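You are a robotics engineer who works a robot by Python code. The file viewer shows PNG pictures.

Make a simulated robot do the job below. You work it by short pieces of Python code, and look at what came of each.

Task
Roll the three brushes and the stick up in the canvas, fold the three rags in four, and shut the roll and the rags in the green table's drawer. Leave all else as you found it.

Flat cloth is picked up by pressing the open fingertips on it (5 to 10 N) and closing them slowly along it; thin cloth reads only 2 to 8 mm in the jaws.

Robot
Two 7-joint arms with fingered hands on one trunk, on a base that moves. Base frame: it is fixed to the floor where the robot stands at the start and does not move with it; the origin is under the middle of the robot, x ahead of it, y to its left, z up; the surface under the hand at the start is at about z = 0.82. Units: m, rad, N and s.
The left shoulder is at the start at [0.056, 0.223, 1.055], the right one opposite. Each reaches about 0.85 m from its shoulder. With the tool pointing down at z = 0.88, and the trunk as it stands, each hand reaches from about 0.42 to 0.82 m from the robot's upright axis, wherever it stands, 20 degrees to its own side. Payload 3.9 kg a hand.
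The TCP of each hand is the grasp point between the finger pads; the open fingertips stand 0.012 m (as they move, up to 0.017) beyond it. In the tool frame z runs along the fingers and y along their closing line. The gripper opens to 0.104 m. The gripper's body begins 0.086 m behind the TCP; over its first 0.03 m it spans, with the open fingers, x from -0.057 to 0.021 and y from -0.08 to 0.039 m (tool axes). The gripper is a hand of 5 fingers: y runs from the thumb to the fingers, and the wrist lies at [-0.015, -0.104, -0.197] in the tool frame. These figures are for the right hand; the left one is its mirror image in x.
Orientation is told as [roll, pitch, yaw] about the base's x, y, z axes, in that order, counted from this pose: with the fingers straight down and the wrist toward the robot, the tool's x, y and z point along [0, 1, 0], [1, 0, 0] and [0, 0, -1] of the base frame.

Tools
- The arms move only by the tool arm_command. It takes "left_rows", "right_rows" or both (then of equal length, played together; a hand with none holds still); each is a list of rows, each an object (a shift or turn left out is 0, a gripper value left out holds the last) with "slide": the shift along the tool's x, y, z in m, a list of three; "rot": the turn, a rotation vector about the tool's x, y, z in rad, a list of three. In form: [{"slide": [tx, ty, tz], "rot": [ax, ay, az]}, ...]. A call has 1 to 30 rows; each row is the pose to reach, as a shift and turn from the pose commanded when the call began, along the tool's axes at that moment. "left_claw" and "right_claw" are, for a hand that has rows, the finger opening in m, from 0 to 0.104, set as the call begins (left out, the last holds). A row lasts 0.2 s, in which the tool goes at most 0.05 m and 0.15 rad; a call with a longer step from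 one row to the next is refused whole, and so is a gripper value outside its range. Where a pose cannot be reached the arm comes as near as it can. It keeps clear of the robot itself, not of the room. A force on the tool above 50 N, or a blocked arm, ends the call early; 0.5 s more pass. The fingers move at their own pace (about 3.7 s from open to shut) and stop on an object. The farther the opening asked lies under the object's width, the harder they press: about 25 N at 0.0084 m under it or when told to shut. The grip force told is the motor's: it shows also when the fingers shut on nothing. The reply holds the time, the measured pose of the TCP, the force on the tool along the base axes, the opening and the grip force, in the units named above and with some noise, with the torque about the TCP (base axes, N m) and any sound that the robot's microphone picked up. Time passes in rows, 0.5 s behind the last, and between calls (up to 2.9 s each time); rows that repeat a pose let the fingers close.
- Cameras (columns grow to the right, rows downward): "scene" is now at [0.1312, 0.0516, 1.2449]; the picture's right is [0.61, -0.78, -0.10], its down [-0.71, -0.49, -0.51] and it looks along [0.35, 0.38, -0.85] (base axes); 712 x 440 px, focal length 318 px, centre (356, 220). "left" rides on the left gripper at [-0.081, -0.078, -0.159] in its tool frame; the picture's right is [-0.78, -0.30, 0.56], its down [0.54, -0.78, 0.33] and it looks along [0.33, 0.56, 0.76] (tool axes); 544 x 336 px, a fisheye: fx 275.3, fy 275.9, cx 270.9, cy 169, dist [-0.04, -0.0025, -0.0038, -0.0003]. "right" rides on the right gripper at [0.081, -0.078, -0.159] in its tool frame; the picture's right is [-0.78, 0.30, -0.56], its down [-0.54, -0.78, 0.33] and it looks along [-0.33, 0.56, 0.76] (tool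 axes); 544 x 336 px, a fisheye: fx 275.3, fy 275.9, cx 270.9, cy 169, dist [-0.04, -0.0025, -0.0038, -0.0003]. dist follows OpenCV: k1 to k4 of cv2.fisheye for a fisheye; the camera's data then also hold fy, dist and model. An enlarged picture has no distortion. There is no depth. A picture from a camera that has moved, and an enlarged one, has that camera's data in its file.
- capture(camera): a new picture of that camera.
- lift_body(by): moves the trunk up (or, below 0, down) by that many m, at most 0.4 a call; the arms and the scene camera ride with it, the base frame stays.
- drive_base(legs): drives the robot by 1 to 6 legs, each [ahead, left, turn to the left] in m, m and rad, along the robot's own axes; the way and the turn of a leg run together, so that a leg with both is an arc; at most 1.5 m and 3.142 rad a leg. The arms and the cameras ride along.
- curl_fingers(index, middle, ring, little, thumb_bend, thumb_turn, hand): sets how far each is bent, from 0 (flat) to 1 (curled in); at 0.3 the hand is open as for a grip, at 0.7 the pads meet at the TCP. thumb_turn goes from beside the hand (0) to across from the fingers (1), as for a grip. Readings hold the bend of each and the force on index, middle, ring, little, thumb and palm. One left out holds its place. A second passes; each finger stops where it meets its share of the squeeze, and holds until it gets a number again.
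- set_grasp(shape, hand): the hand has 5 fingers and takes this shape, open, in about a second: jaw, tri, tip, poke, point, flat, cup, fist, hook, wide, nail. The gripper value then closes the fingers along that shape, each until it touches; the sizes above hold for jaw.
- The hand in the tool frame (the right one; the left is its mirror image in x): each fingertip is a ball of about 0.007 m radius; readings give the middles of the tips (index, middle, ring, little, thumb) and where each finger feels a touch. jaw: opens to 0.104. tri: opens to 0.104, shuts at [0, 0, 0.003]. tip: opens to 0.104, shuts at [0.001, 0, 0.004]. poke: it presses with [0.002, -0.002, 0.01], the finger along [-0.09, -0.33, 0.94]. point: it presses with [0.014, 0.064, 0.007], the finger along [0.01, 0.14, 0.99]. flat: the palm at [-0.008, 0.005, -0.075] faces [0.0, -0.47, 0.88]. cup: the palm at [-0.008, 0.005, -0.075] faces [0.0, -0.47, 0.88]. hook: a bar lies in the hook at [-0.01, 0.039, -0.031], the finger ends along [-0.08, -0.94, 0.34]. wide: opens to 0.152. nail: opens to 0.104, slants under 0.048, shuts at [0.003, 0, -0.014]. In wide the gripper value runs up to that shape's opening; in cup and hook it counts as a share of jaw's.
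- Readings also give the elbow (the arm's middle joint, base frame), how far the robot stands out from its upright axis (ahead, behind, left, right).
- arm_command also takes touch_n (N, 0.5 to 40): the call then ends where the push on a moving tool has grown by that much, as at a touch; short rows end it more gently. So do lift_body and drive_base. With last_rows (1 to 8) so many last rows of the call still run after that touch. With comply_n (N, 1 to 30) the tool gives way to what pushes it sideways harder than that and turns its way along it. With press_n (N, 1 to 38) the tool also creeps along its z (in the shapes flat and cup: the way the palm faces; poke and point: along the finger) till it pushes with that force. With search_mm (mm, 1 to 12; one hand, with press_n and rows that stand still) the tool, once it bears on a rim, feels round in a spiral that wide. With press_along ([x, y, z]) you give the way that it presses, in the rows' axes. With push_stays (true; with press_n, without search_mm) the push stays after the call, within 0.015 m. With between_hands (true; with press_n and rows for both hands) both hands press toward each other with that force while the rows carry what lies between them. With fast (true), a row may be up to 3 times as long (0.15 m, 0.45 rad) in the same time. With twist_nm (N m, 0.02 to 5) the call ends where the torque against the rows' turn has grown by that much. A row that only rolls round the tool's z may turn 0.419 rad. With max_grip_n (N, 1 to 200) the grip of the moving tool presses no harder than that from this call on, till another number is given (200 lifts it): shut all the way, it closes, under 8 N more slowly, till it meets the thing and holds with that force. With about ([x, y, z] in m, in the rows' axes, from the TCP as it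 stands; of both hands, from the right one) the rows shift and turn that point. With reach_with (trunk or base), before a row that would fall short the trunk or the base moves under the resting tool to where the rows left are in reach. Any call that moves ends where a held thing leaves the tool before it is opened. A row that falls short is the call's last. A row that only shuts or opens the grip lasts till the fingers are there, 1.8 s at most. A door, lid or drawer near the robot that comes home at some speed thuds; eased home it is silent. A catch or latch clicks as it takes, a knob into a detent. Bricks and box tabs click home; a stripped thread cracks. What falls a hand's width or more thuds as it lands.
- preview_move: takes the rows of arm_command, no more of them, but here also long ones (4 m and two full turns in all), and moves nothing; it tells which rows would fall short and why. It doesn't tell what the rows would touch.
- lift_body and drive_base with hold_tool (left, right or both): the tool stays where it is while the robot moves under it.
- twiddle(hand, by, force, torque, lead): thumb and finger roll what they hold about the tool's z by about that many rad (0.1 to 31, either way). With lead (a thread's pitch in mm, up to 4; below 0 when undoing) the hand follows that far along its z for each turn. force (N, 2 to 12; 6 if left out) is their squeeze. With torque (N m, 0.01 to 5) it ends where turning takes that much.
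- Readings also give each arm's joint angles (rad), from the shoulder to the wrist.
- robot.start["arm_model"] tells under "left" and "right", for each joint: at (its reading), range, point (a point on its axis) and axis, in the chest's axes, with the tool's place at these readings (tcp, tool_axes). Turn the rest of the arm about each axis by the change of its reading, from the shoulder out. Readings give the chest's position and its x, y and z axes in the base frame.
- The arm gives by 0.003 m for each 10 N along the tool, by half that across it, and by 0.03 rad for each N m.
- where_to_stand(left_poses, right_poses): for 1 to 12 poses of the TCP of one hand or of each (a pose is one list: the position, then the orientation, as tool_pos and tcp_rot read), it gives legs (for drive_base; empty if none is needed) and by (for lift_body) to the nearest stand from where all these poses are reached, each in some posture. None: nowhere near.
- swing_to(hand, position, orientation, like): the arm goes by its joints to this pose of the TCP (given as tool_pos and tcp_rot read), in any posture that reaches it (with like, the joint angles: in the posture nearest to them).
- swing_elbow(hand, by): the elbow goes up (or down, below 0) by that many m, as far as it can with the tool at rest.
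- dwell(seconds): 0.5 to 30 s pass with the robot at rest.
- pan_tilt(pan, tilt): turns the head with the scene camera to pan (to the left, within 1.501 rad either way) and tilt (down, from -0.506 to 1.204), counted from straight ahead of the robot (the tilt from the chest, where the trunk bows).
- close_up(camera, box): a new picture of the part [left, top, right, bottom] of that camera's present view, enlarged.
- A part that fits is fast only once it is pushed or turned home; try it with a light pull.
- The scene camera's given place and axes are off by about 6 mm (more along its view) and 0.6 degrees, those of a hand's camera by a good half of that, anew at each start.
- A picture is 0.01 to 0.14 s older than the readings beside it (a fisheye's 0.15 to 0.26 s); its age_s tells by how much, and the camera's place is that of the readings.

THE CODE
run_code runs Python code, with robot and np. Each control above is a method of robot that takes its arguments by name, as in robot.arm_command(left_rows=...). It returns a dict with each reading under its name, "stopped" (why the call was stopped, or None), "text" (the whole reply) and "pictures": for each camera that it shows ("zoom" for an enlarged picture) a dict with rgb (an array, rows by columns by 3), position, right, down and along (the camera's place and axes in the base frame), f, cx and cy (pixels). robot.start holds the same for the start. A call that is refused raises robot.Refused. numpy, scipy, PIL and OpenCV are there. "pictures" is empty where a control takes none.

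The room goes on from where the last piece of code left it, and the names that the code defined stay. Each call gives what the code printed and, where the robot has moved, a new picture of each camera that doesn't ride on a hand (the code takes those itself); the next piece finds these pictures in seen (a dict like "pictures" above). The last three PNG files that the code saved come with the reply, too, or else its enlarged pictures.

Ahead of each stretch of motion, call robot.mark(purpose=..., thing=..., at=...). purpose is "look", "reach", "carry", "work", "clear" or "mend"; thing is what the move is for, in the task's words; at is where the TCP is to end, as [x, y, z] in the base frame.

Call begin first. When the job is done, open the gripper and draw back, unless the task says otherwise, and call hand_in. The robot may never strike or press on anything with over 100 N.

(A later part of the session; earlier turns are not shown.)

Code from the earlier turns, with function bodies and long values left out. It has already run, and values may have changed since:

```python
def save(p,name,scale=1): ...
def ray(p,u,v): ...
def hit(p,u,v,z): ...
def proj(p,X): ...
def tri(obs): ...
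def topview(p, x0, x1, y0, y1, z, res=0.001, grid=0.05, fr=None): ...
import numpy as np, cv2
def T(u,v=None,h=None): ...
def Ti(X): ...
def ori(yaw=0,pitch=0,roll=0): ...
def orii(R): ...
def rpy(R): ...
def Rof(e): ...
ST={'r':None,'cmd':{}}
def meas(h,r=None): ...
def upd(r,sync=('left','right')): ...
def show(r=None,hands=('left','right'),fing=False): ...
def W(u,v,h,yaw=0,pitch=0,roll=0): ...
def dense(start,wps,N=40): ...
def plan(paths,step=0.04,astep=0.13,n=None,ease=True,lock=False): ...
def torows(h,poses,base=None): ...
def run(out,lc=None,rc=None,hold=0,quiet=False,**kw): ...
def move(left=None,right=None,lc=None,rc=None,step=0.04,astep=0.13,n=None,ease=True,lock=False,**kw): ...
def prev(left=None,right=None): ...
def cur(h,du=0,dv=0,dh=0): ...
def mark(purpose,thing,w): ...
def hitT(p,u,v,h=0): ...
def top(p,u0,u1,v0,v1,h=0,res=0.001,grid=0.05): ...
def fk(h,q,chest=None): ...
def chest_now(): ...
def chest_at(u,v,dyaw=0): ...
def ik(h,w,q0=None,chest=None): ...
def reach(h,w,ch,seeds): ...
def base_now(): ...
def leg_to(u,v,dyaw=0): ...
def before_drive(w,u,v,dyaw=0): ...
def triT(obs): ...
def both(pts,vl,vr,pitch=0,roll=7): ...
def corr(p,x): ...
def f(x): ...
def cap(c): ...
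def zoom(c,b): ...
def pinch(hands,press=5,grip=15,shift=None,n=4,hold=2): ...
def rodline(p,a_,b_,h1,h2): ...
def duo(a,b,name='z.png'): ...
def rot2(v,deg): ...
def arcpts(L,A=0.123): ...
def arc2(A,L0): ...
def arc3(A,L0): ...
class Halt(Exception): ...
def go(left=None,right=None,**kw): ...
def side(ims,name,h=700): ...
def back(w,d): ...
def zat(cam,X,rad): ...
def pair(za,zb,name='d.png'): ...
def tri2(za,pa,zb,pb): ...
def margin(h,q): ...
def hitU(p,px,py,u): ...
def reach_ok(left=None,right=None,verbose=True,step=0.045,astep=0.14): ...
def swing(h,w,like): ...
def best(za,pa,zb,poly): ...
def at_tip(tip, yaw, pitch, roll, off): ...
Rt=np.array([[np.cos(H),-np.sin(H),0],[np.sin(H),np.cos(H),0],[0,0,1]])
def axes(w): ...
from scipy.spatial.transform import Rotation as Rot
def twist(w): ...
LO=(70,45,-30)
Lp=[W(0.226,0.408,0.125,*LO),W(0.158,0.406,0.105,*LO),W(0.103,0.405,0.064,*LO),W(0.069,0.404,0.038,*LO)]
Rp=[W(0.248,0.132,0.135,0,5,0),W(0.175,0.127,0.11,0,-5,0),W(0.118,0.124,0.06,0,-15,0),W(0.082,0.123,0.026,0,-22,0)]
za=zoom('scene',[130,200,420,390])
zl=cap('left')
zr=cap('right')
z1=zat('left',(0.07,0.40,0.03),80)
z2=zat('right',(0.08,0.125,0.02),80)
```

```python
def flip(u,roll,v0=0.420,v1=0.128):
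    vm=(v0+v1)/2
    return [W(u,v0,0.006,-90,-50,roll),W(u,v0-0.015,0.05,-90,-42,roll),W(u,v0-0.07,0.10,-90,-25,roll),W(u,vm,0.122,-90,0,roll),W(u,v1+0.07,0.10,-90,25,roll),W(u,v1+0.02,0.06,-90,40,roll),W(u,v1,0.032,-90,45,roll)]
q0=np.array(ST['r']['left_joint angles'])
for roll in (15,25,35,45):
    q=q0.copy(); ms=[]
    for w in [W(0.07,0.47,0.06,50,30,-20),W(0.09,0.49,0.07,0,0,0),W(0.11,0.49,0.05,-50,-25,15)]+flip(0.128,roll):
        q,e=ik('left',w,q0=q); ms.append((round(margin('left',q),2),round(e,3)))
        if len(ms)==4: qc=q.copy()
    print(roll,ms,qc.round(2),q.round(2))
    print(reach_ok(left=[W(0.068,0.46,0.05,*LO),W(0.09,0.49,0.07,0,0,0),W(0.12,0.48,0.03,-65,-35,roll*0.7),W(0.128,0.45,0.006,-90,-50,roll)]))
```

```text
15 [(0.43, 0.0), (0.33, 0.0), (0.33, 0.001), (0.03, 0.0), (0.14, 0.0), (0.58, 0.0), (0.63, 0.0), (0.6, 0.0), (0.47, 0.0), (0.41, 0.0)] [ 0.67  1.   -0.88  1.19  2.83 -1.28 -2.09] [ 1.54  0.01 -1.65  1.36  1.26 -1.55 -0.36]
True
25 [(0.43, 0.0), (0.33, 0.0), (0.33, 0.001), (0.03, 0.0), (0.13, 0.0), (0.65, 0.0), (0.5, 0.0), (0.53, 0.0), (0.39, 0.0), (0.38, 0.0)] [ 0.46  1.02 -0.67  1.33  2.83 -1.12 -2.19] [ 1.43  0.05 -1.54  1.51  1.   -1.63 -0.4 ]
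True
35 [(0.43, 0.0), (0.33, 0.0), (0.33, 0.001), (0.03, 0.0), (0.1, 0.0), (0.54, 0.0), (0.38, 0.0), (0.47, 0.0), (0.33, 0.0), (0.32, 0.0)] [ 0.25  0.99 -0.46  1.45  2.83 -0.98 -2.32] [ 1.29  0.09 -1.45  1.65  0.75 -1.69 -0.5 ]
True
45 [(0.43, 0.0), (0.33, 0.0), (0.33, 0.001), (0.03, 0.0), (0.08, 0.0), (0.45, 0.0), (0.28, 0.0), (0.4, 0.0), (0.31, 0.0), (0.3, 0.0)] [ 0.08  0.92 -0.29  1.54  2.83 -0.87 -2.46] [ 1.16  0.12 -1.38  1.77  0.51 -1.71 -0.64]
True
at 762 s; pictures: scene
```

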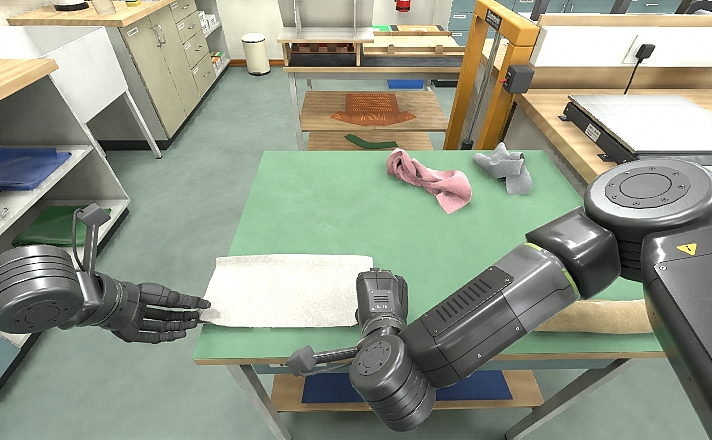

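```python
Lw=[W(0.066,0.435,0.045,*LO),W(0.07,0.47,0.06,55,32,-22),W(0.09,0.50,0.08,5,0,0)]
Rw=[W(0.064,0.112,0.030,0,-24,0),W(0.052,0.085,0.06,0,-15,10),W(0.09,-0.06,0.15,0,0,35)]
mark('clear','white rag',Lw[-1])
go(left=Lw,right=Rw,step=0.03,lock=True,lc=0.045)
p=cap('scene'); im=top(p,0.0,0.26,0.06,0.48,0.003,0.0005); print(type(im)); 
from PIL import Image
(im if hasattr(im,'save') else Image.fromarray(im)).save('a.png')
za=zoom('scene',[170,230,400,350]); save(za,'b.png',1.5)
```

```text
left uvh [0.0904 0.499  0.0801] ypr [ 4.8 -0.4 -0.1] F [-0.2  0.7  0.2] w 0.0447 gf 0.0 ff [0.0, 0.0, 0.0, 0.0, 0.1, 0.0] q [ 1.78  1.44 -1.83  2.2   0.96 -1.06  1.03]
right uvh [ 0.0906 -0.0609  0.1489] ypr [ 0.2 -0.1 35.2] F [-0.4 -0.1 -0.5] w 0.026 gf 0.0 ff [0.0, 0.0, 0.0, 0.0, 0.0, 0.0] q [ 2.13  1.36 -2.14  2.19 -1.73  0.59 -2.04]
  > left joints allow a turn about the tool's z of: [3.665, -2.094]
  > right joints allow a turn about the tool's z of: [5.585, -0.175]
<class 'numpy.ndarray'>
at 766 s; pictures: scene, a.png, b.png
```

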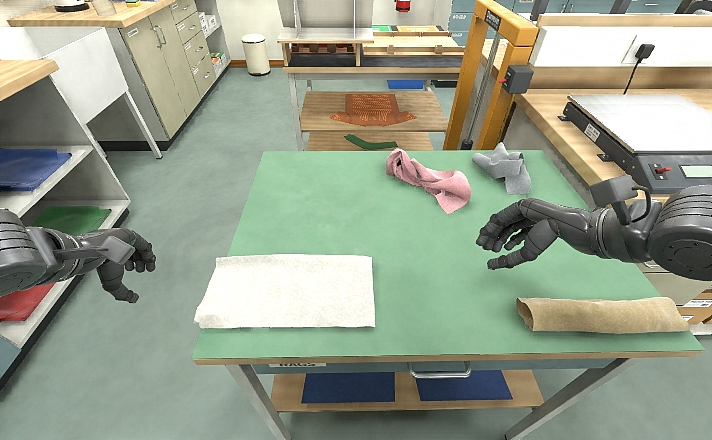

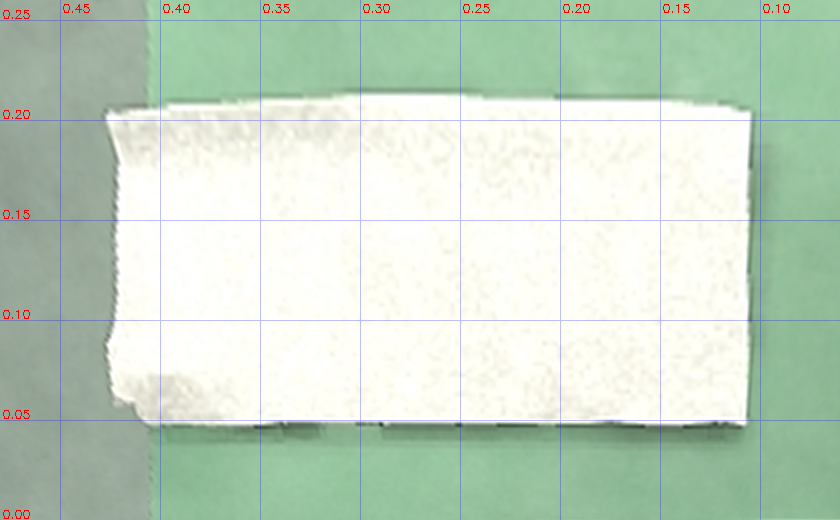

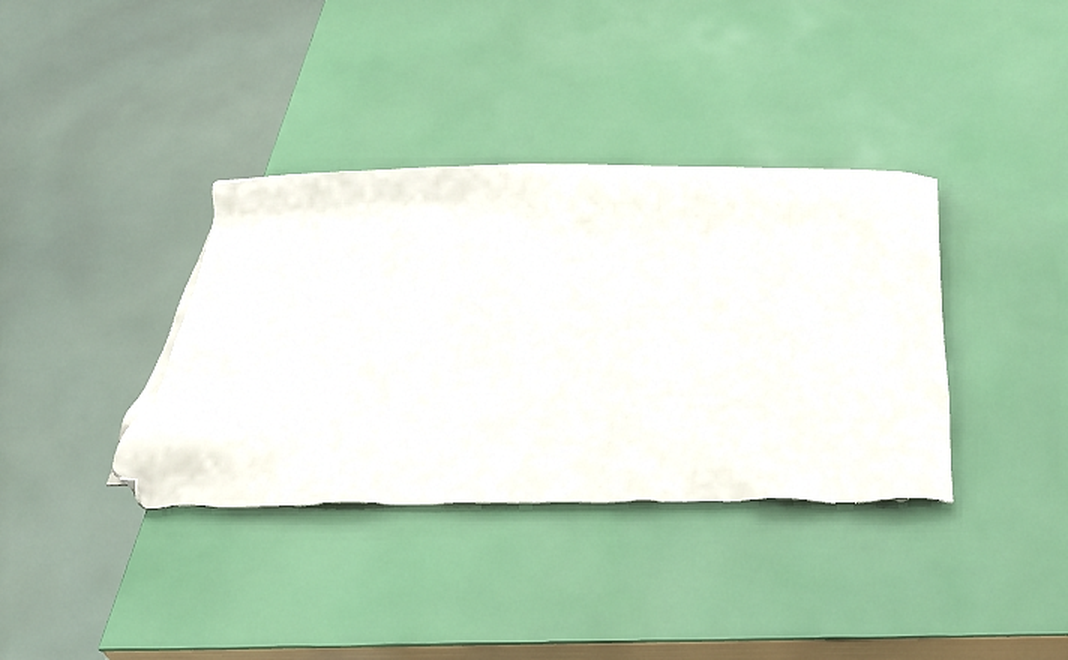

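```python
def prv(h,poses):
    r=robot.preview_move(**{h+'_rows':torows(h,poses)}); return r['text']
for (yaw,pitch,roll) in [(-90,-50,25),(-90,-45,15),(-90,-42,30),(-80,-48,15)]:
    ps=[W(0.11,0.49,0.05,-45,-25,roll/2),W(0.128,0.45,0.01,yaw,pitch,roll),W(0.128,0.415,-0.012,yaw,pitch,roll)]+flip(0.128,roll)[1:]
    print((yaw,pitch,roll), prv('left',ps)[:900]); print()
```

```text
(-90, -50, 25) every row is in reach
left fingertips at the last pose, as now bent (base frame): [[0.45, 0.482, 0.826], [0.466, 0.479, 0.831], [0.479, 0.472, 0.838], [0.491, 0.46, 0.849], [0.449, 0.521, 0.87]]

(-90, -45, 15) every row is in reach
left fingertips at the last pose, as now bent (base frame): [[0.449, 0.481, 0.827], [0.465, 0.48, 0.83], [0.481, 0.476, 0.835], [0.495, 0.465, 0.844], [0.449, 0.521, 0.87]]

(-90, -42, 30) every row is in reach
left fingertips at the last pose, as now bent (base frame): [[0.45, 0.482, 0.826], [0.466, 0.478, 0.832], [0.478, 0.471, 0.839], [0.488, 0.458, 0.851], [0.449, 0.521, 0.87]]

(-80, -48, 15) every row is in reach
left fingertips at the last pose, as now bent (base frame): [[0.449, 0.481, 0.827], [0.465, 0.48, 0.83], [0.481, 0.476, 0.835], [0.495, 0.465, 0.844], [0.449, 0.521, 0.87]]
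at 766 s; pictures: scene
```

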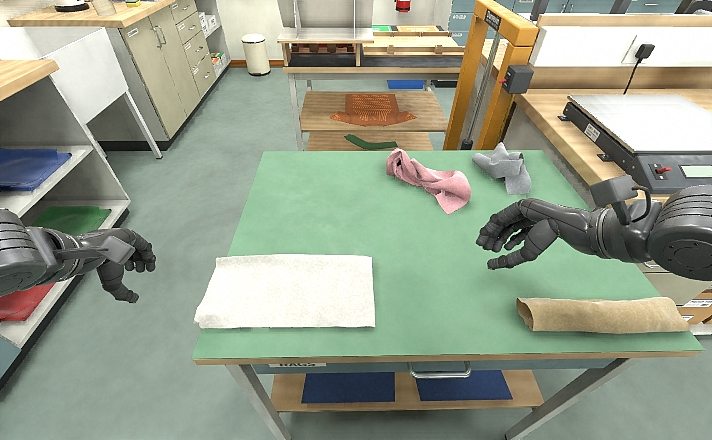

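```python
CO=(-90,-46,18); offL=(0.0,0.0295,0.0035)
a1=at_tip((0.128,0.425,0.04),*CO,offL); a2=at_tip((0.128,0.397,0.017),*CO,offL)
mark('reach','white rag',a2)
go(left=[W(0.11,0.485,0.055,-45,-25,9),a1,a2],step=0.03,astep=0.12)
show(hands=['left'],fing=True); print(Ti(ST['r']['left_elbow']))
z1=zat('left',(0.128,0.415,0.0),90); z2=zat('scene',(0.128,0.42,0.0),50); side([z1['rgb'],z2['rgb']],'a.png',h=600)
```

```text
left uvh [ 0.1271  0.4206 -0.0019] ypr [-89.7 -45.8  17.8] F [-0.8  1.2  0.3] w 0.0447 gf 0.0 ff [0.1, 0.1, 0.0, 0.1, 0.0, 0.0] q [ 0.35  0.66 -0.04  1.28  2.11 -1.46 -1.75]
  > left joints allow a turn about the tool's z of: [1.571, -1.222]
left uvh [ 0.1271  0.4206 -0.0019] ypr [-89.7 -45.8  17.8] F [-0.8  1.2  0.3] w 0.0447 gf 0.0 ff [0.1, 0.1, 0.0, 0.1, 0.0, 0.0] q [ 0.35  0.66 -0.04  1.28  2.11 -1.46 -1.75]
  tips [[0.1226, 0.3961, 0.015], [0.1391, 0.3997, 0.0182], [0.1537, 0.4064, 0.0258], [0.1649, 0.4156, 0.0389], [0.1279, 0.4394, -0.0256]] bend [0.53, 0.53, 0.53, 0.53, 0.51, 1.0]
  > left joints allow a turn about the tool's z of: [1.571, -1.222]
[-0.2188  0.5765  0.067 ]
[(600, 1.103), (971, 1.364)]
at 773 s; pictures: scene, a.png
```

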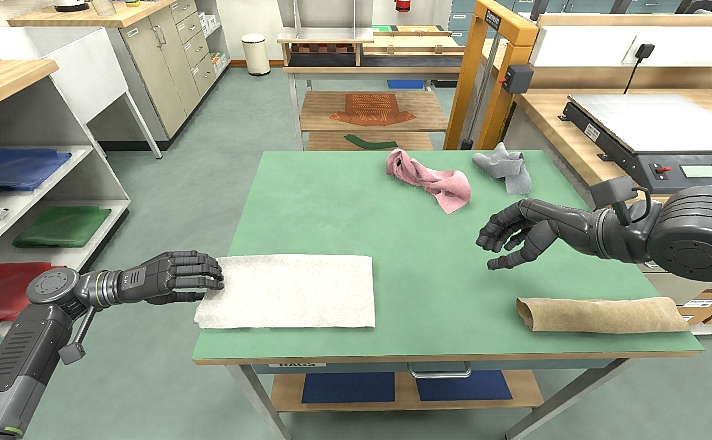

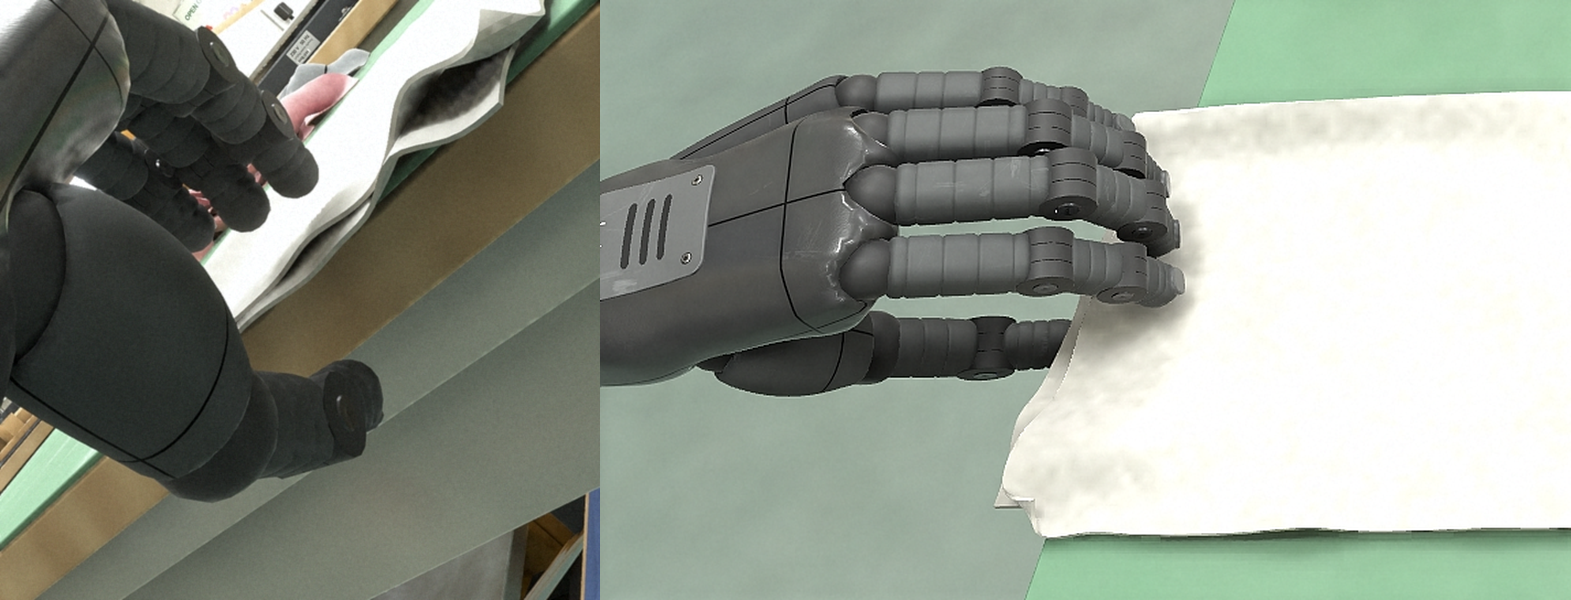

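```python
def dn(h): return [float(x) for x in ST['cmd'][h][1].T@np.array([0,0,-1.])]
mark('work','white rag',W(0.128,0.4155,0.0075,*CO))
move(left=[cur('left',0,0,-0.004)],n=1,quiet=True)
r=move(left=[cur('left',0,0.0001,0)],n=1,hold=2,press_n=3,press_along=dn('left'))
r=move(left=[cur('left',0,0.010,0)],n=3,hold=1,press_n=3,press_along=dn('left'))
show(hands=['left'],fing=True)
p=cap('scene'); Image.fromarray(top(p,0.0,0.26,0.06,0.48,0.003,0.0005)).save('b.png')
z1=zat('left',(0.128,0.415,0.0),90); z2=zat('scene',(0.128,0.42,0.0),50); side([z1['rgb'],z2['rgb']],'a.png',h=600)
```

```text
left uvh [ 0.1276  0.4202 -0.008 ] ypr [-89.6 -45.8  17.8] F [-0.4  0.7  0.5] w 0.0447 gf 0.1 ff [0.0, 0.0, 0.0, 0.1, 0.0, 0.1] q [ 0.36  0.65 -0.04  1.26  2.11 -1.46 -1.77]
  > left joints allow a turn about the tool's z of: [1.571, -1.222]
left uvh [ 0.1272  0.4305 -0.01  ] ypr [-89.6 -45.9  17.8] F [-1.3  0.4  2.4] w 0.0458 gf 0.1 ff [0.0, 0.1, 0.0, 0.1, 0.1, 0.0] q [ 0.36  0.66 -0.03  1.22  2.11 -1.49 -1.79]
  > left joints allow a turn about the tool's z of: [1.571, -1.222]
left uvh [ 0.1272  0.4305 -0.01  ] ypr [-89.6 -45.9  17.8] F [-1.3  0.4  2.4] w 0.0458 gf 0.1 ff [0.0, 0.1, 0.0, 0.1, 0.1, 0.0] q [ 0.36  0.66 -0.03  1.22  2.11 -1.49 -1.79]
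  tips [[0.1226, 0.4049, 0.0084], [0.1392, 0.4096, 0.0101], [0.1538, 0.4164, 0.0177], [0.165, 0.4256, 0.0308], [0.1279, 0.4493, -0.0337]] bend [0.52, 0.53, 0.53, 0.53, 0.51, 1.0]
  > left joints allow a turn about the tool's z of: [1.571, -1.222]
[(600, 1.103), (971, 1.364)]
at 775 s; pictures: scene, b.png, a.png
```

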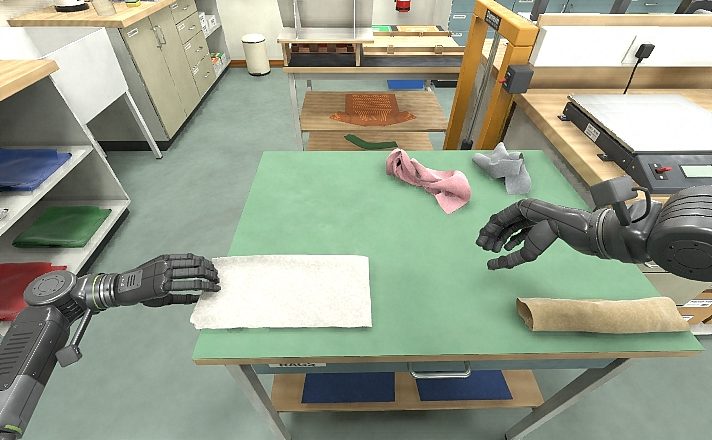

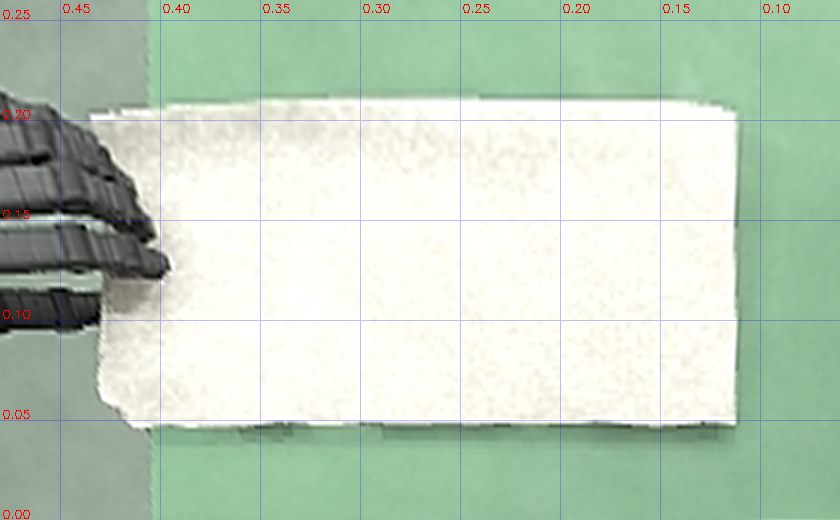

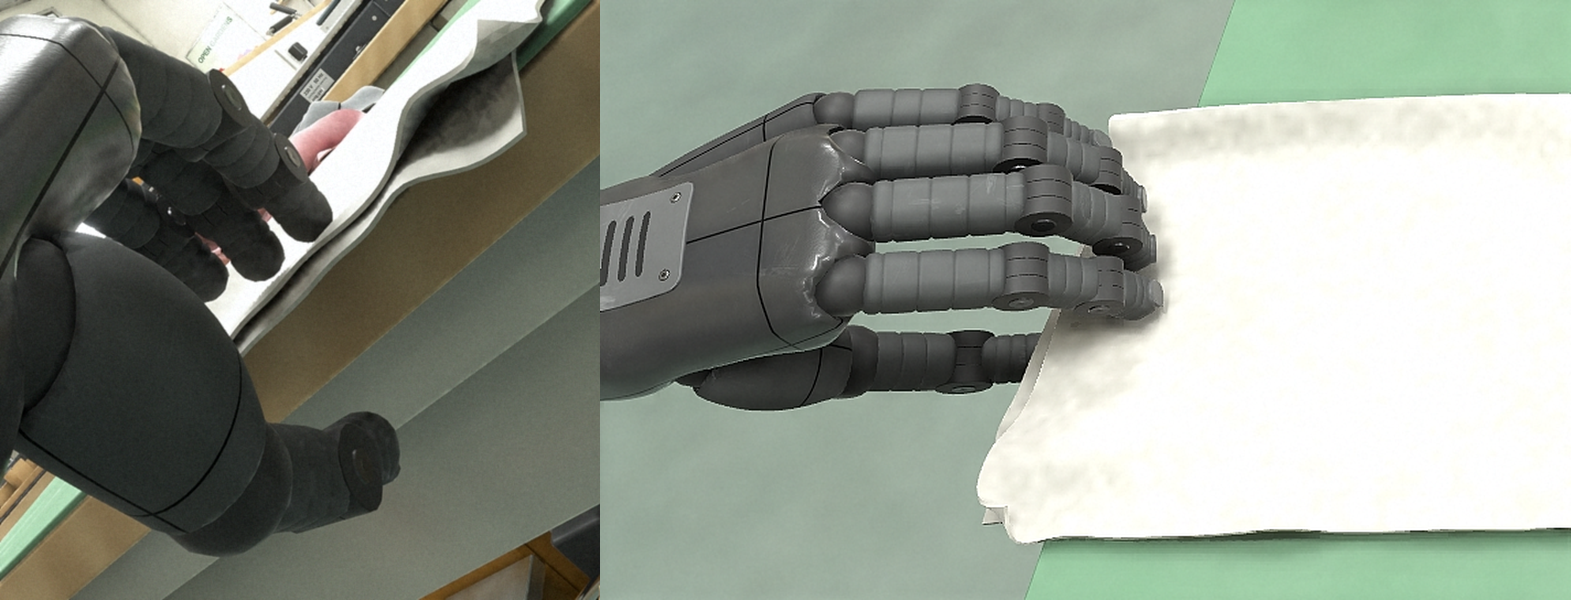

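```python
move(left=[W(0.128,0.422,0.001,*CO)],n=1,quiet=True)
move(left=[W(0.128,0.4155,0.008,*CO)],n=2,lc=0.0,hold=7,max_grip_n=15)
show(hands=['left'],fing=True)
z1=zat('left',(0.128,0.415,0.0),70); z2=zat('scene',(0.128,0.42,0.0),50); side([z1['rgb'],z2['rgb']],'a.png',h=600)
```

```text
left uvh [0.1287 0.4148 0.0102] ypr [-90.5 -46.5  18.5] F [0.2 0.5 3.1] w 0.0 gf 10.6 ff [0.1, 0.0, 0.0, 0.0, 0.1, 0.0] q [ 0.36  0.65 -0.03  1.3   2.11 -1.46 -1.73]
  > left joints allow a turn about the tool's z of: [1.571, -1.222]
left uvh [0.1287 0.4148 0.0102] ypr [-90.5 -46.5  18.5] F [0.2 0.5 3.1] w 0.0 gf 10.6 ff [0.1, 0.0, 0.0, 0.0, 0.1, 0.0] q [ 0.36  0.65 -0.03  1.3   2.11 -1.46 -1.73]
  tips [[0.1235, 0.4054, 0.0098], [0.1419, 0.4122, 0.0111], [0.154, 0.4195, 0.0172], [0.1657, 0.4308, 0.029], [0.1301, 0.4206, -0.0007]] bend [0.68, 0.71, 0.71, 0.72, 0.7, 1.0]
  > left joints allow a turn about the tool's z of: [1.571, -1.222]
[(600, 1.103), (971, 1.364)]
at 779 s; pictures: scene, a.png
```

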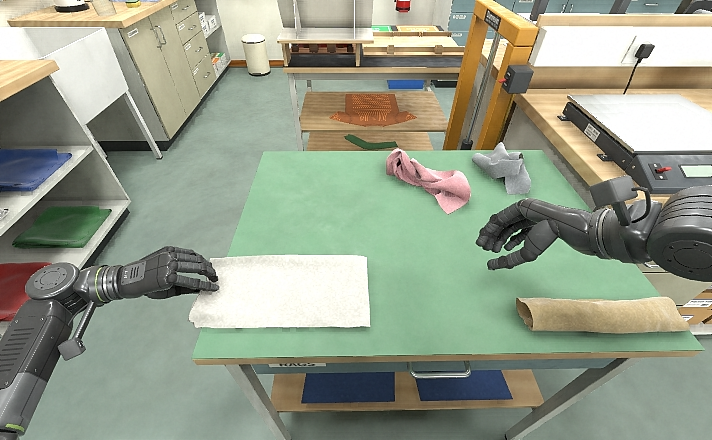

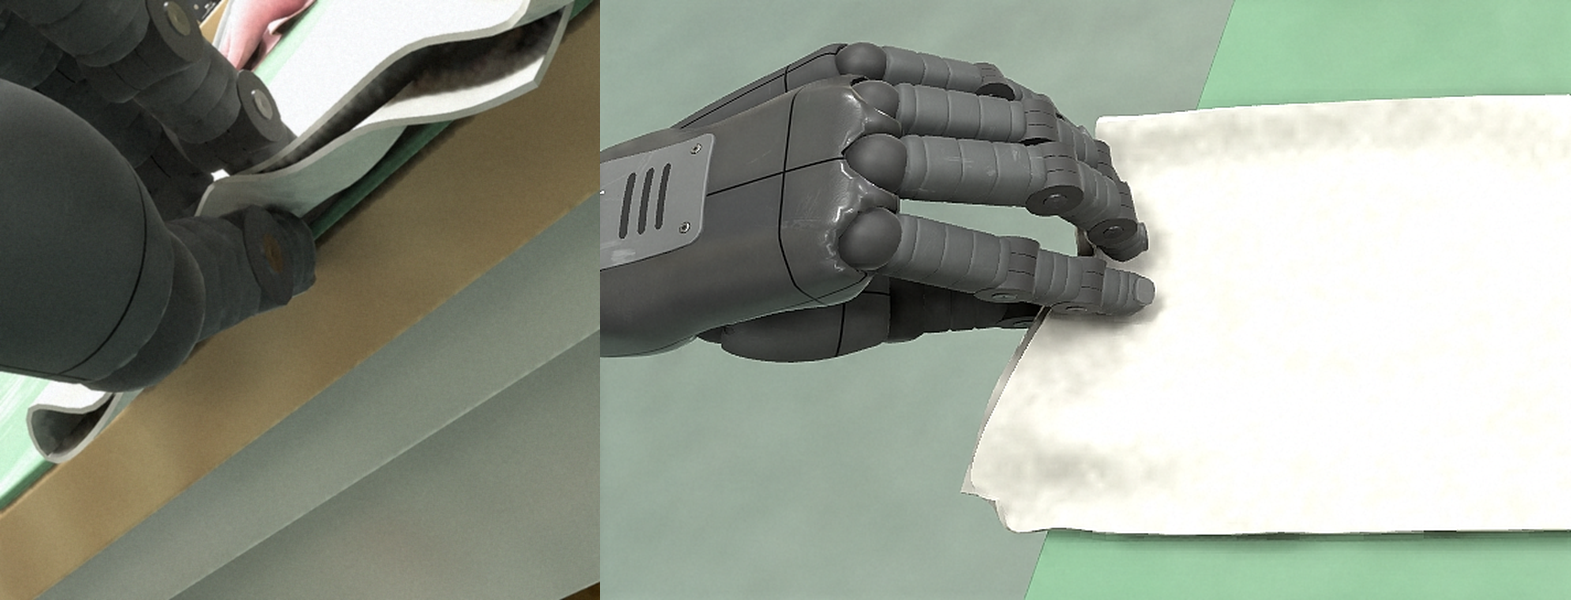

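```python
U=0.128; RO=18
Fp=[W(U,0.407,0.042,-90,-42,RO),W(U,0.378,0.088,-90,-30,RO),W(U,0.331,0.118,-90,-15,RO),W(U,0.276,0.124,-90,0,RO),W(U,0.225,0.114,-90,15,RO)]
Fq=[W(U,0.178,0.086,-90,30,RO),W(U,0.149,0.052,-90,40,RO),W(U,0.136,0.033,-90,45,RO)]
print(reach_ok(left=Fp+Fq))
mark('work','white rag',Fq[-1])
go(left=Fp,step=0.025,astep=0.1)
print(Ti(ST['r']['left_elbow']))
z1=cap('left'); z2=zoom('scene',[180,190,420,350]); z3=zat('right',(0.128,0.25,0.05),90); side([z2['rgb'],z3['rgb']],'a.png',h=600); save(z1,'b.png',1.5)
```

```text
True
left uvh [0.1276 0.2255 0.1145] ypr [-90.1  15.   18.4] F [0.2 1.  0.5] w 0.0 gf 14.9 ff [0.1, 0.1, 0.1, 0.1, 0.1, 0.0] q [ 1.14  0.48 -0.85  1.89  1.15 -1.64 -0.58]
  > left joints allow a turn about the tool's z of: [2.793, -2.269]
[-0.0431  0.5109  0.176 ]
[(971, 1.364), (600, 1.103)]
at 783 s; pictures: scene, a.png, b.png
```

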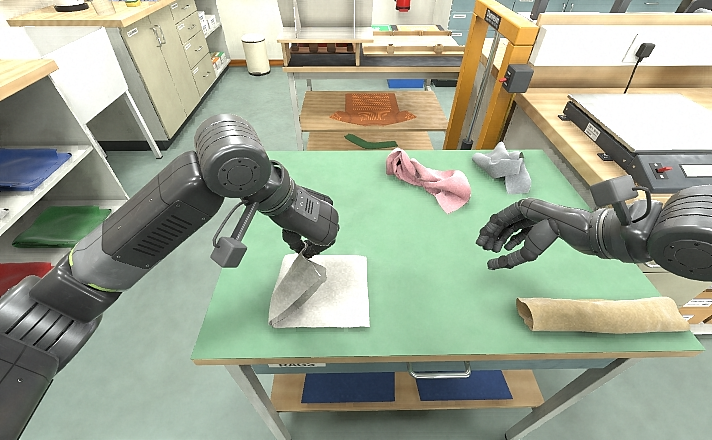

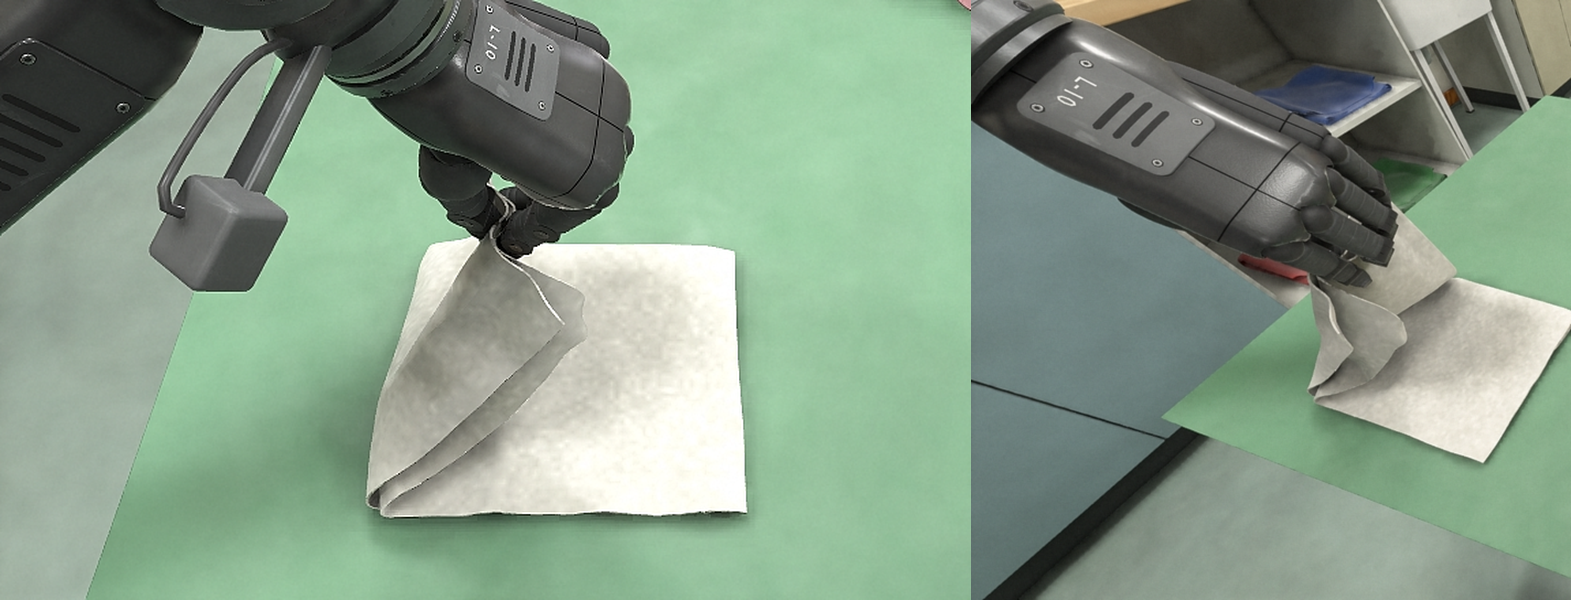

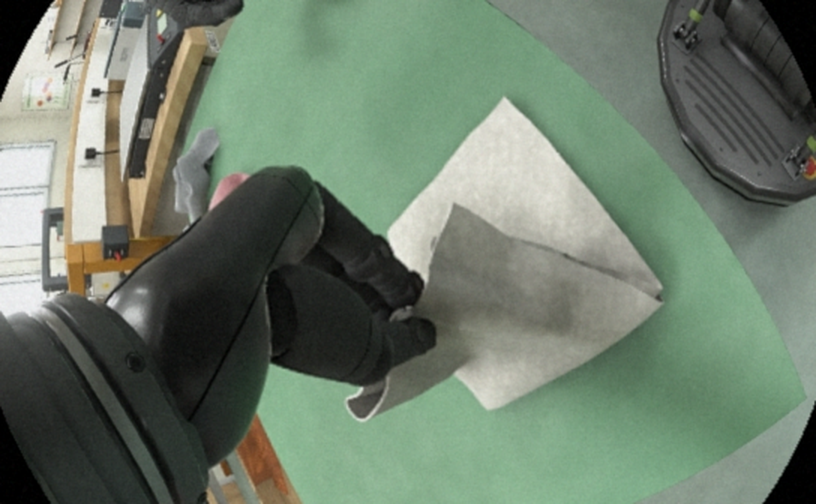

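```python
go(left=[W(U,0.185,0.092,-90,28,RO),W(U,0.156,0.066,-90,38,RO)],step=0.022,astep=0.1)
z1=cap('left'); z2=zoom('scene',[220,190,440,350]); z3=zat('right',(0.128,0.19,0.03),90); side([z2['rgb'],z3['rgb']],'a.png',h=600); save(z1,'b.png',1.5)
```

```text
left uvh [0.1283 0.1561 0.0663] ypr [-89.7  37.9  17.8] F [-0.3  0.9  0. ] w 0.0 gf 15.6 ff [0.1, 0.1, 0.1, 0.0, 0.1, 0.1] q [ 1.32  0.16 -1.26  1.59  1.   -1.76 -0.45]
  > left joints allow a turn about the tool's z of: [1.571, -1.396]
[(971, 1.364), (600, 1.103)]
at 786 s; pictures: scene, a.png, b.png
```

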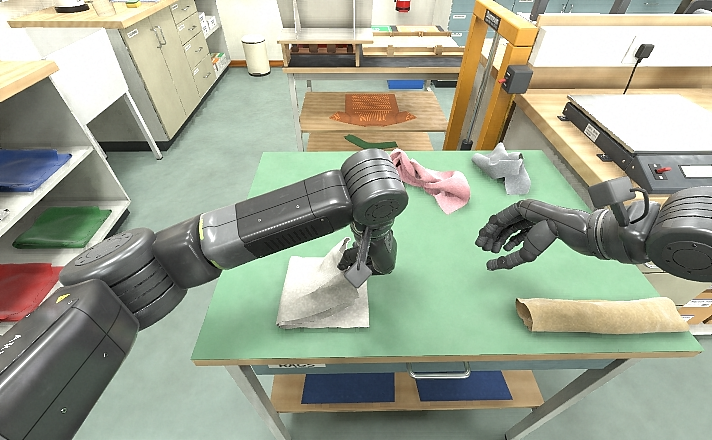

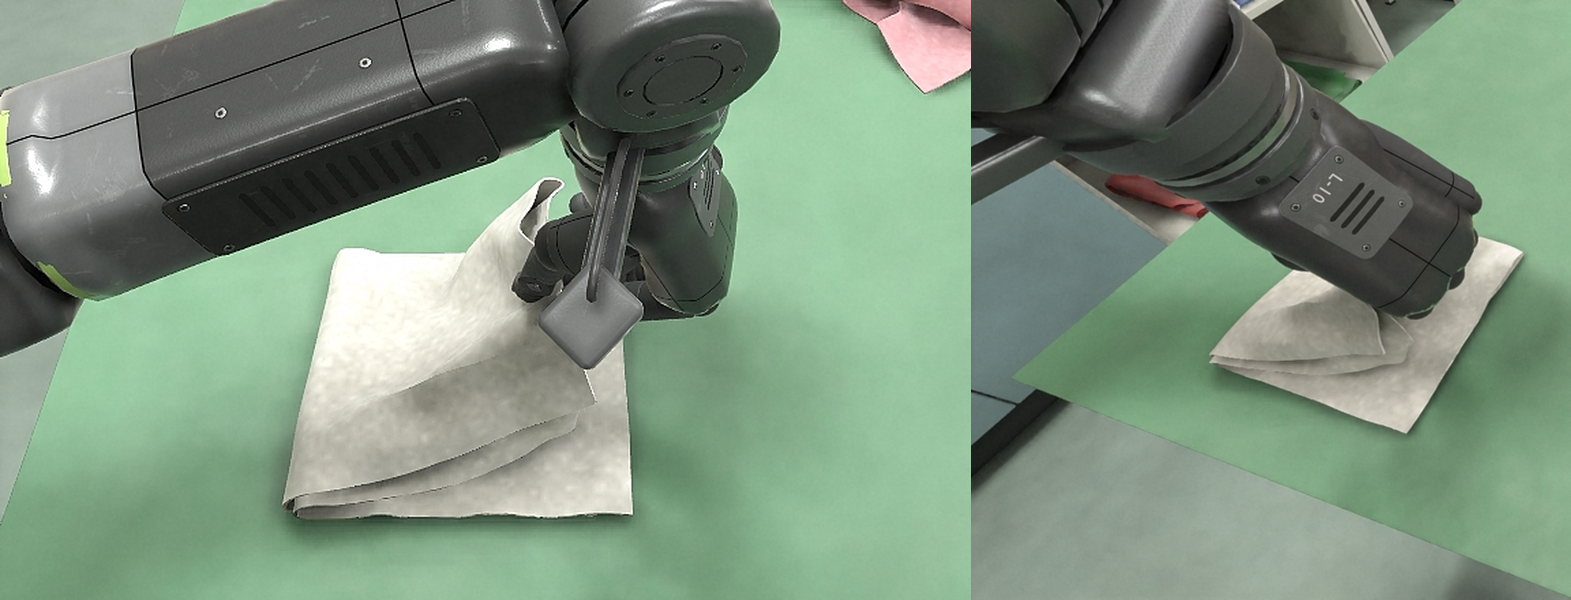

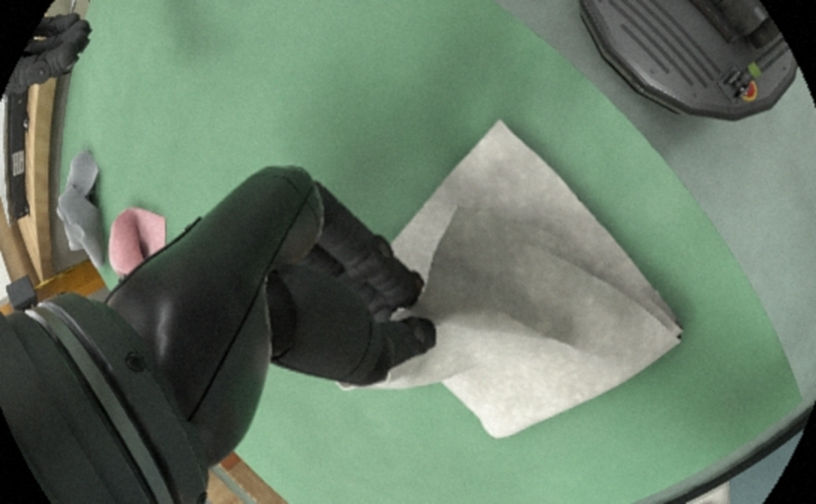

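```python
def t3(zA,pa,sa,zB,pb,sb,offb):
    return triT([(zA,pa[0]/sa,pa[1]/sa),(zB,(pb[0]-offb)/sb,pb[1]/sb)])
try:
    print('outer corner',t3(z2,(596,402),1.364,z3,(1386,354),1.103,971))
    print('inner corner',t3(z2,(574,430),1.364,z3,(1408,360),1.103,971))
    print('inner edge mid',t3(z2,(470,474),1.364,z3,(1330,372),1.103,971))
    print('BR',t3(z2,(632,513),1.364,z3,(1407,433),1.103,971))
    print('fold near',t3(z2,(284,500),1.364,z3,(1210,357),1.103,971))
except Exception as e: print(e)
print('fold far',hitT(z2,335/1.364,255/1.364,0.012))
```

```text
outer corner (array([0.079 , 0.1324, 0.049 ]), [0.0004, 0.0004])
inner corner (array([0.0874, 0.1424, 0.0133]), [0.0013, 0.0013])
inner edge mid (array([0.0648, 0.1908, 0.011 ]), [0.0003, 0.0003])
BR (array([0.046 , 0.1157, 0.0079]), [0.0, 0.0])
fold near (array([0.0485, 0.2733, 0.0171]), [0.0004, 0.0004])
fold far [0.1955 0.2708 0.012 ]
at 786 s; pictures: none, as the robot has not moved
```

```python
def tilt(w,deg,ax=(0,1,0)):
    return (w[0], Rot.from_rotvec(Rt@np.array(ax,float)*np.radians(deg)).as_matrix()@w[1])
w1=tilt(W(U-0.004,0.149,0.064,-90,42,RO),32)
print(orii(w1[1]))
go(left=[w1],step=0.02,astep=0.1)
z1=cap('left'); z2=zoom('scene',[240,220,410,345]); z3=zat('right',(0.10,0.17,0.03),60); side([z2['rgb'],z3['rgb']],'a.png',h=600); save(z1,'b.png',1.5)
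```

```text
[-115.5   34.6  -22.1]
left uvh [0.1238 0.1487 0.0646] ypr [-115.6   34.5  -21.9] F [0.1 1.3 0.7] w 0.0 gf 15.3 ff [0.0, 0.0, 0.0, 0.0, 0.1, 0.1] q [ 1.51 -0.04 -1.44  0.94  1.61 -1.81 -0.78]
  > left joints allow a turn about the tool's z of: [0.349, -2.618]
[(971, 1.364), (600, 1.103)]
at 788 s; pictures: scene, a.png, b.png
```

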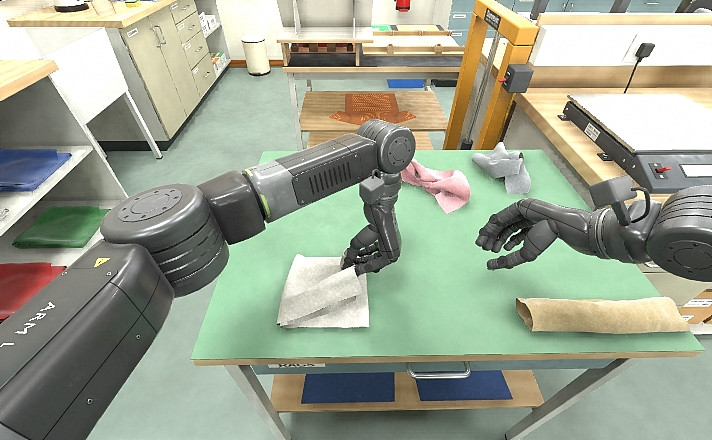

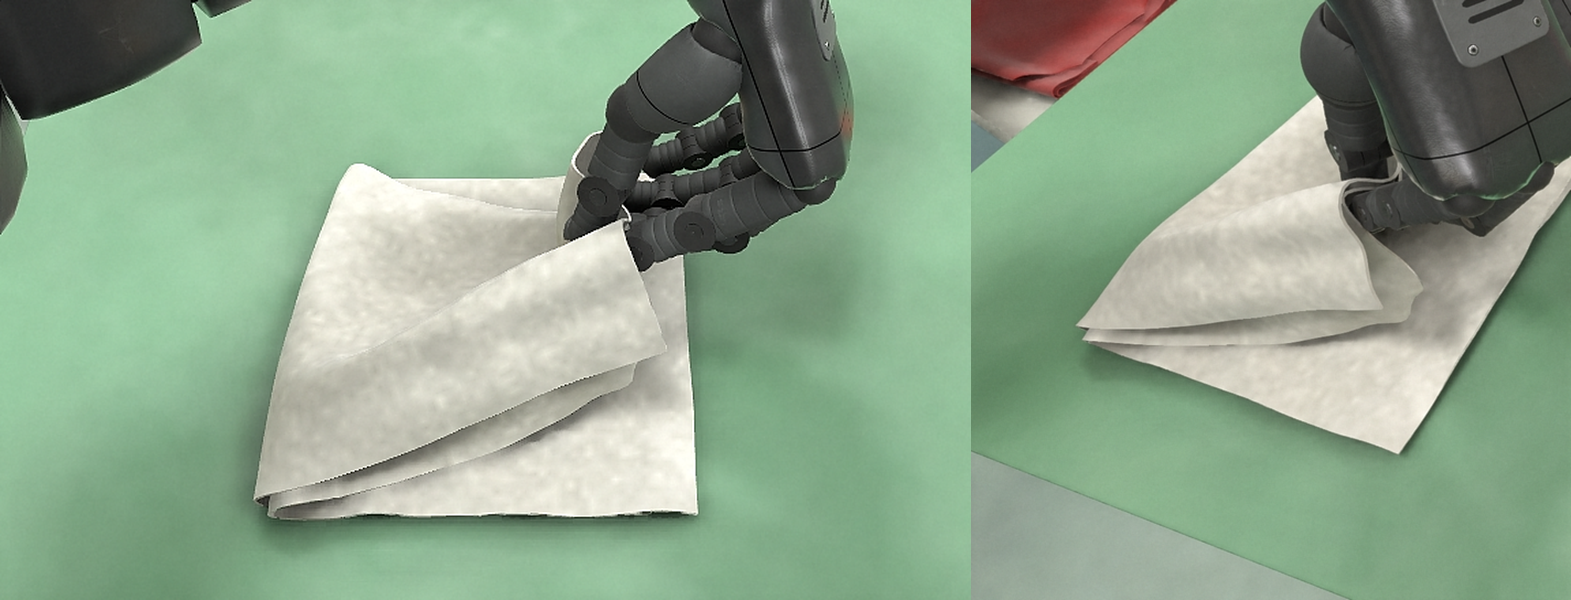

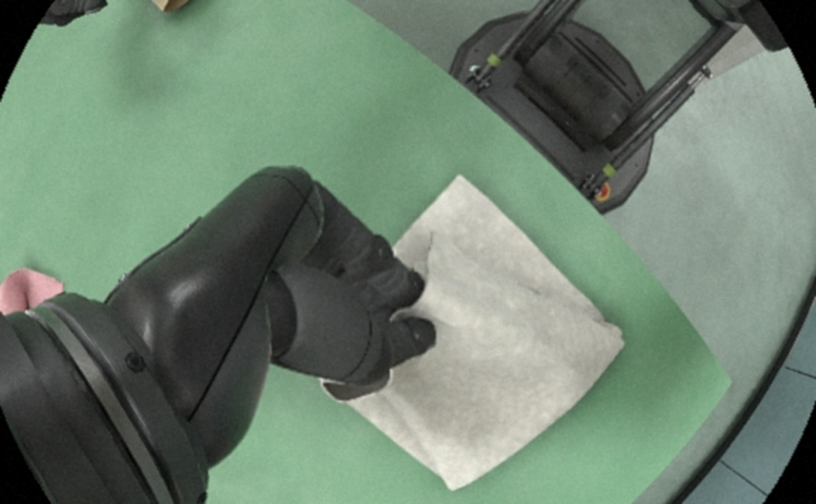

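```python
w0=W(U-0.008,0.143,0.050,-90,50,24)
z0=axes(W(0,0,0,-90,50,0))[:,2]
w2=tilt(w0,15,z0); print(orii(w2[1]), axes(w2).round(2))
go(left=[tilt(W(U-0.008,0.152,0.064,-90,46,22),8,z0),w2],step=0.02,astep=0.1)
z1=cap('left'); z2=zoom('scene',[240,220,410,345]); z3=zat('right',(0.10,0.17,0.03),60); side([z2['rgb'],z3['rgb']],'a.png',h=600); save(z1,'b.png',1.5)
```

```text
[-112.6   47.7    6.9] [[ 0.88 -0.26  0.39]
 [-0.46 -0.62  0.63]
 [ 0.08 -0.74 -0.67]]
left uvh [0.1203 0.1435 0.0493] ypr [-112.9   47.7    6.5] F [-0.   1.4  0.7] w 0.0 gf 14.6 ff [0.1, 0.0, 0.0, 0.1, 0.0, 0.0] q [ 1.54  0.06 -1.6   1.45  1.29 -1.63 -0.64]
  > left joints allow a turn about the tool's z of: [1.222, -1.745]
[(971, 1.364), (600, 1.103)]
at 790 s; pictures: scene, a.png, b.png
```

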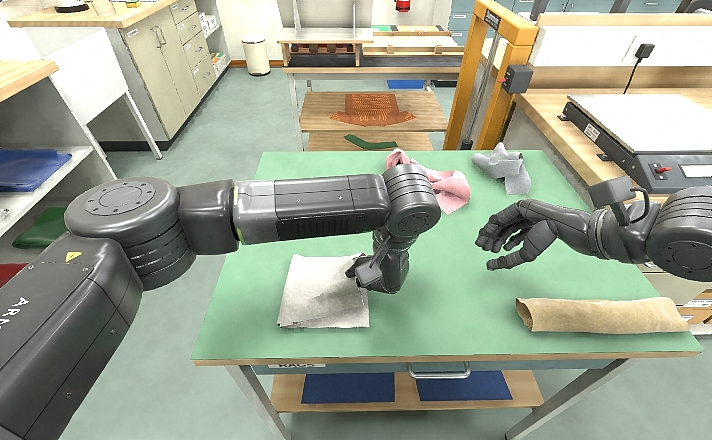

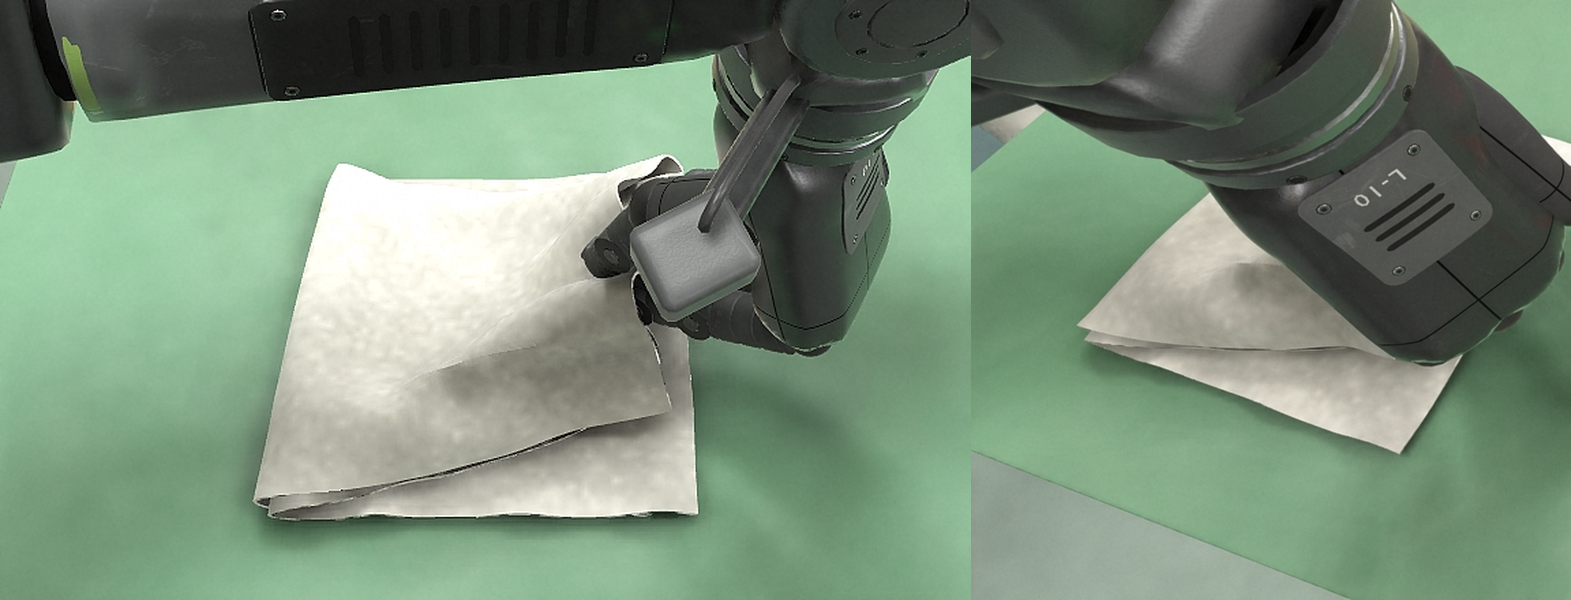

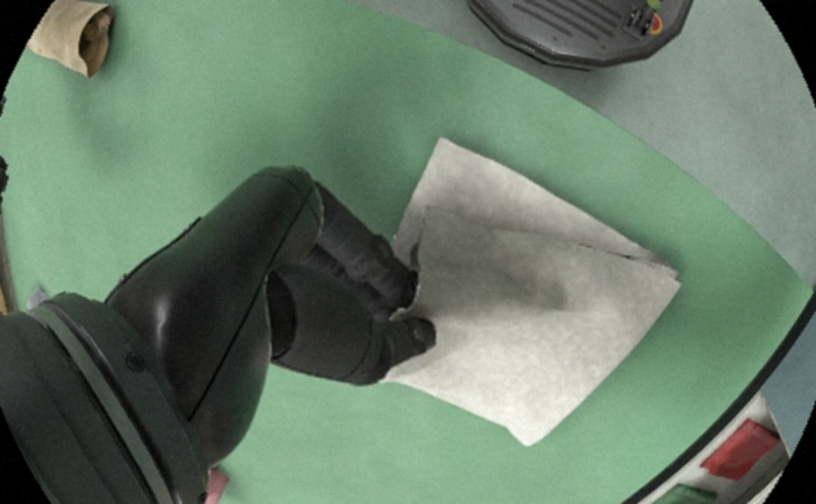

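```python
R2=w2[1]
P=lambda u,v,h,R=R2:(T(u,v,h),R)
go(left=[P(0.119,0.139,0.036)],n=2,quiet=True)
go(left=[P(0.116,0.143,0.033)],n=3,lc=0.022,hold=1,quiet=True)
z2=zoom('scene',[240,220,410,345]); z1=zat('left',(0.11,0.16,0.02),110); side([z2['rgb'],z1['rgb']],'a.png',h=600)
show(hands=['left'],fing=True)
```

```text
[(971, 1.364), (600, 1.103)]
left uvh [0.1161 0.1422 0.0328] ypr [-112.4   47.8    7.2] F [-0.2  0.9  1.1] w 0.0234 gf 0.0 ff [0.1, 0.1, 0.1, 0.1, 0.0, 0.0] q [ 1.51  0.06 -1.61  1.46  1.26 -1.61 -0.62]
  tips [[0.1077, 0.1364, 0.0159], [0.1231, 0.1279, 0.0173], [0.1363, 0.1167, 0.0208], [0.1438, 0.1019, 0.0291], [0.1222, 0.1555, 0.0454]] bend [0.62, 0.62, 0.62, 0.61, 0.61, 1.0]
  > left joints allow a turn about the tool's z of: [1.222, -1.745]
at 793 s; pictures: scene, a.png
```

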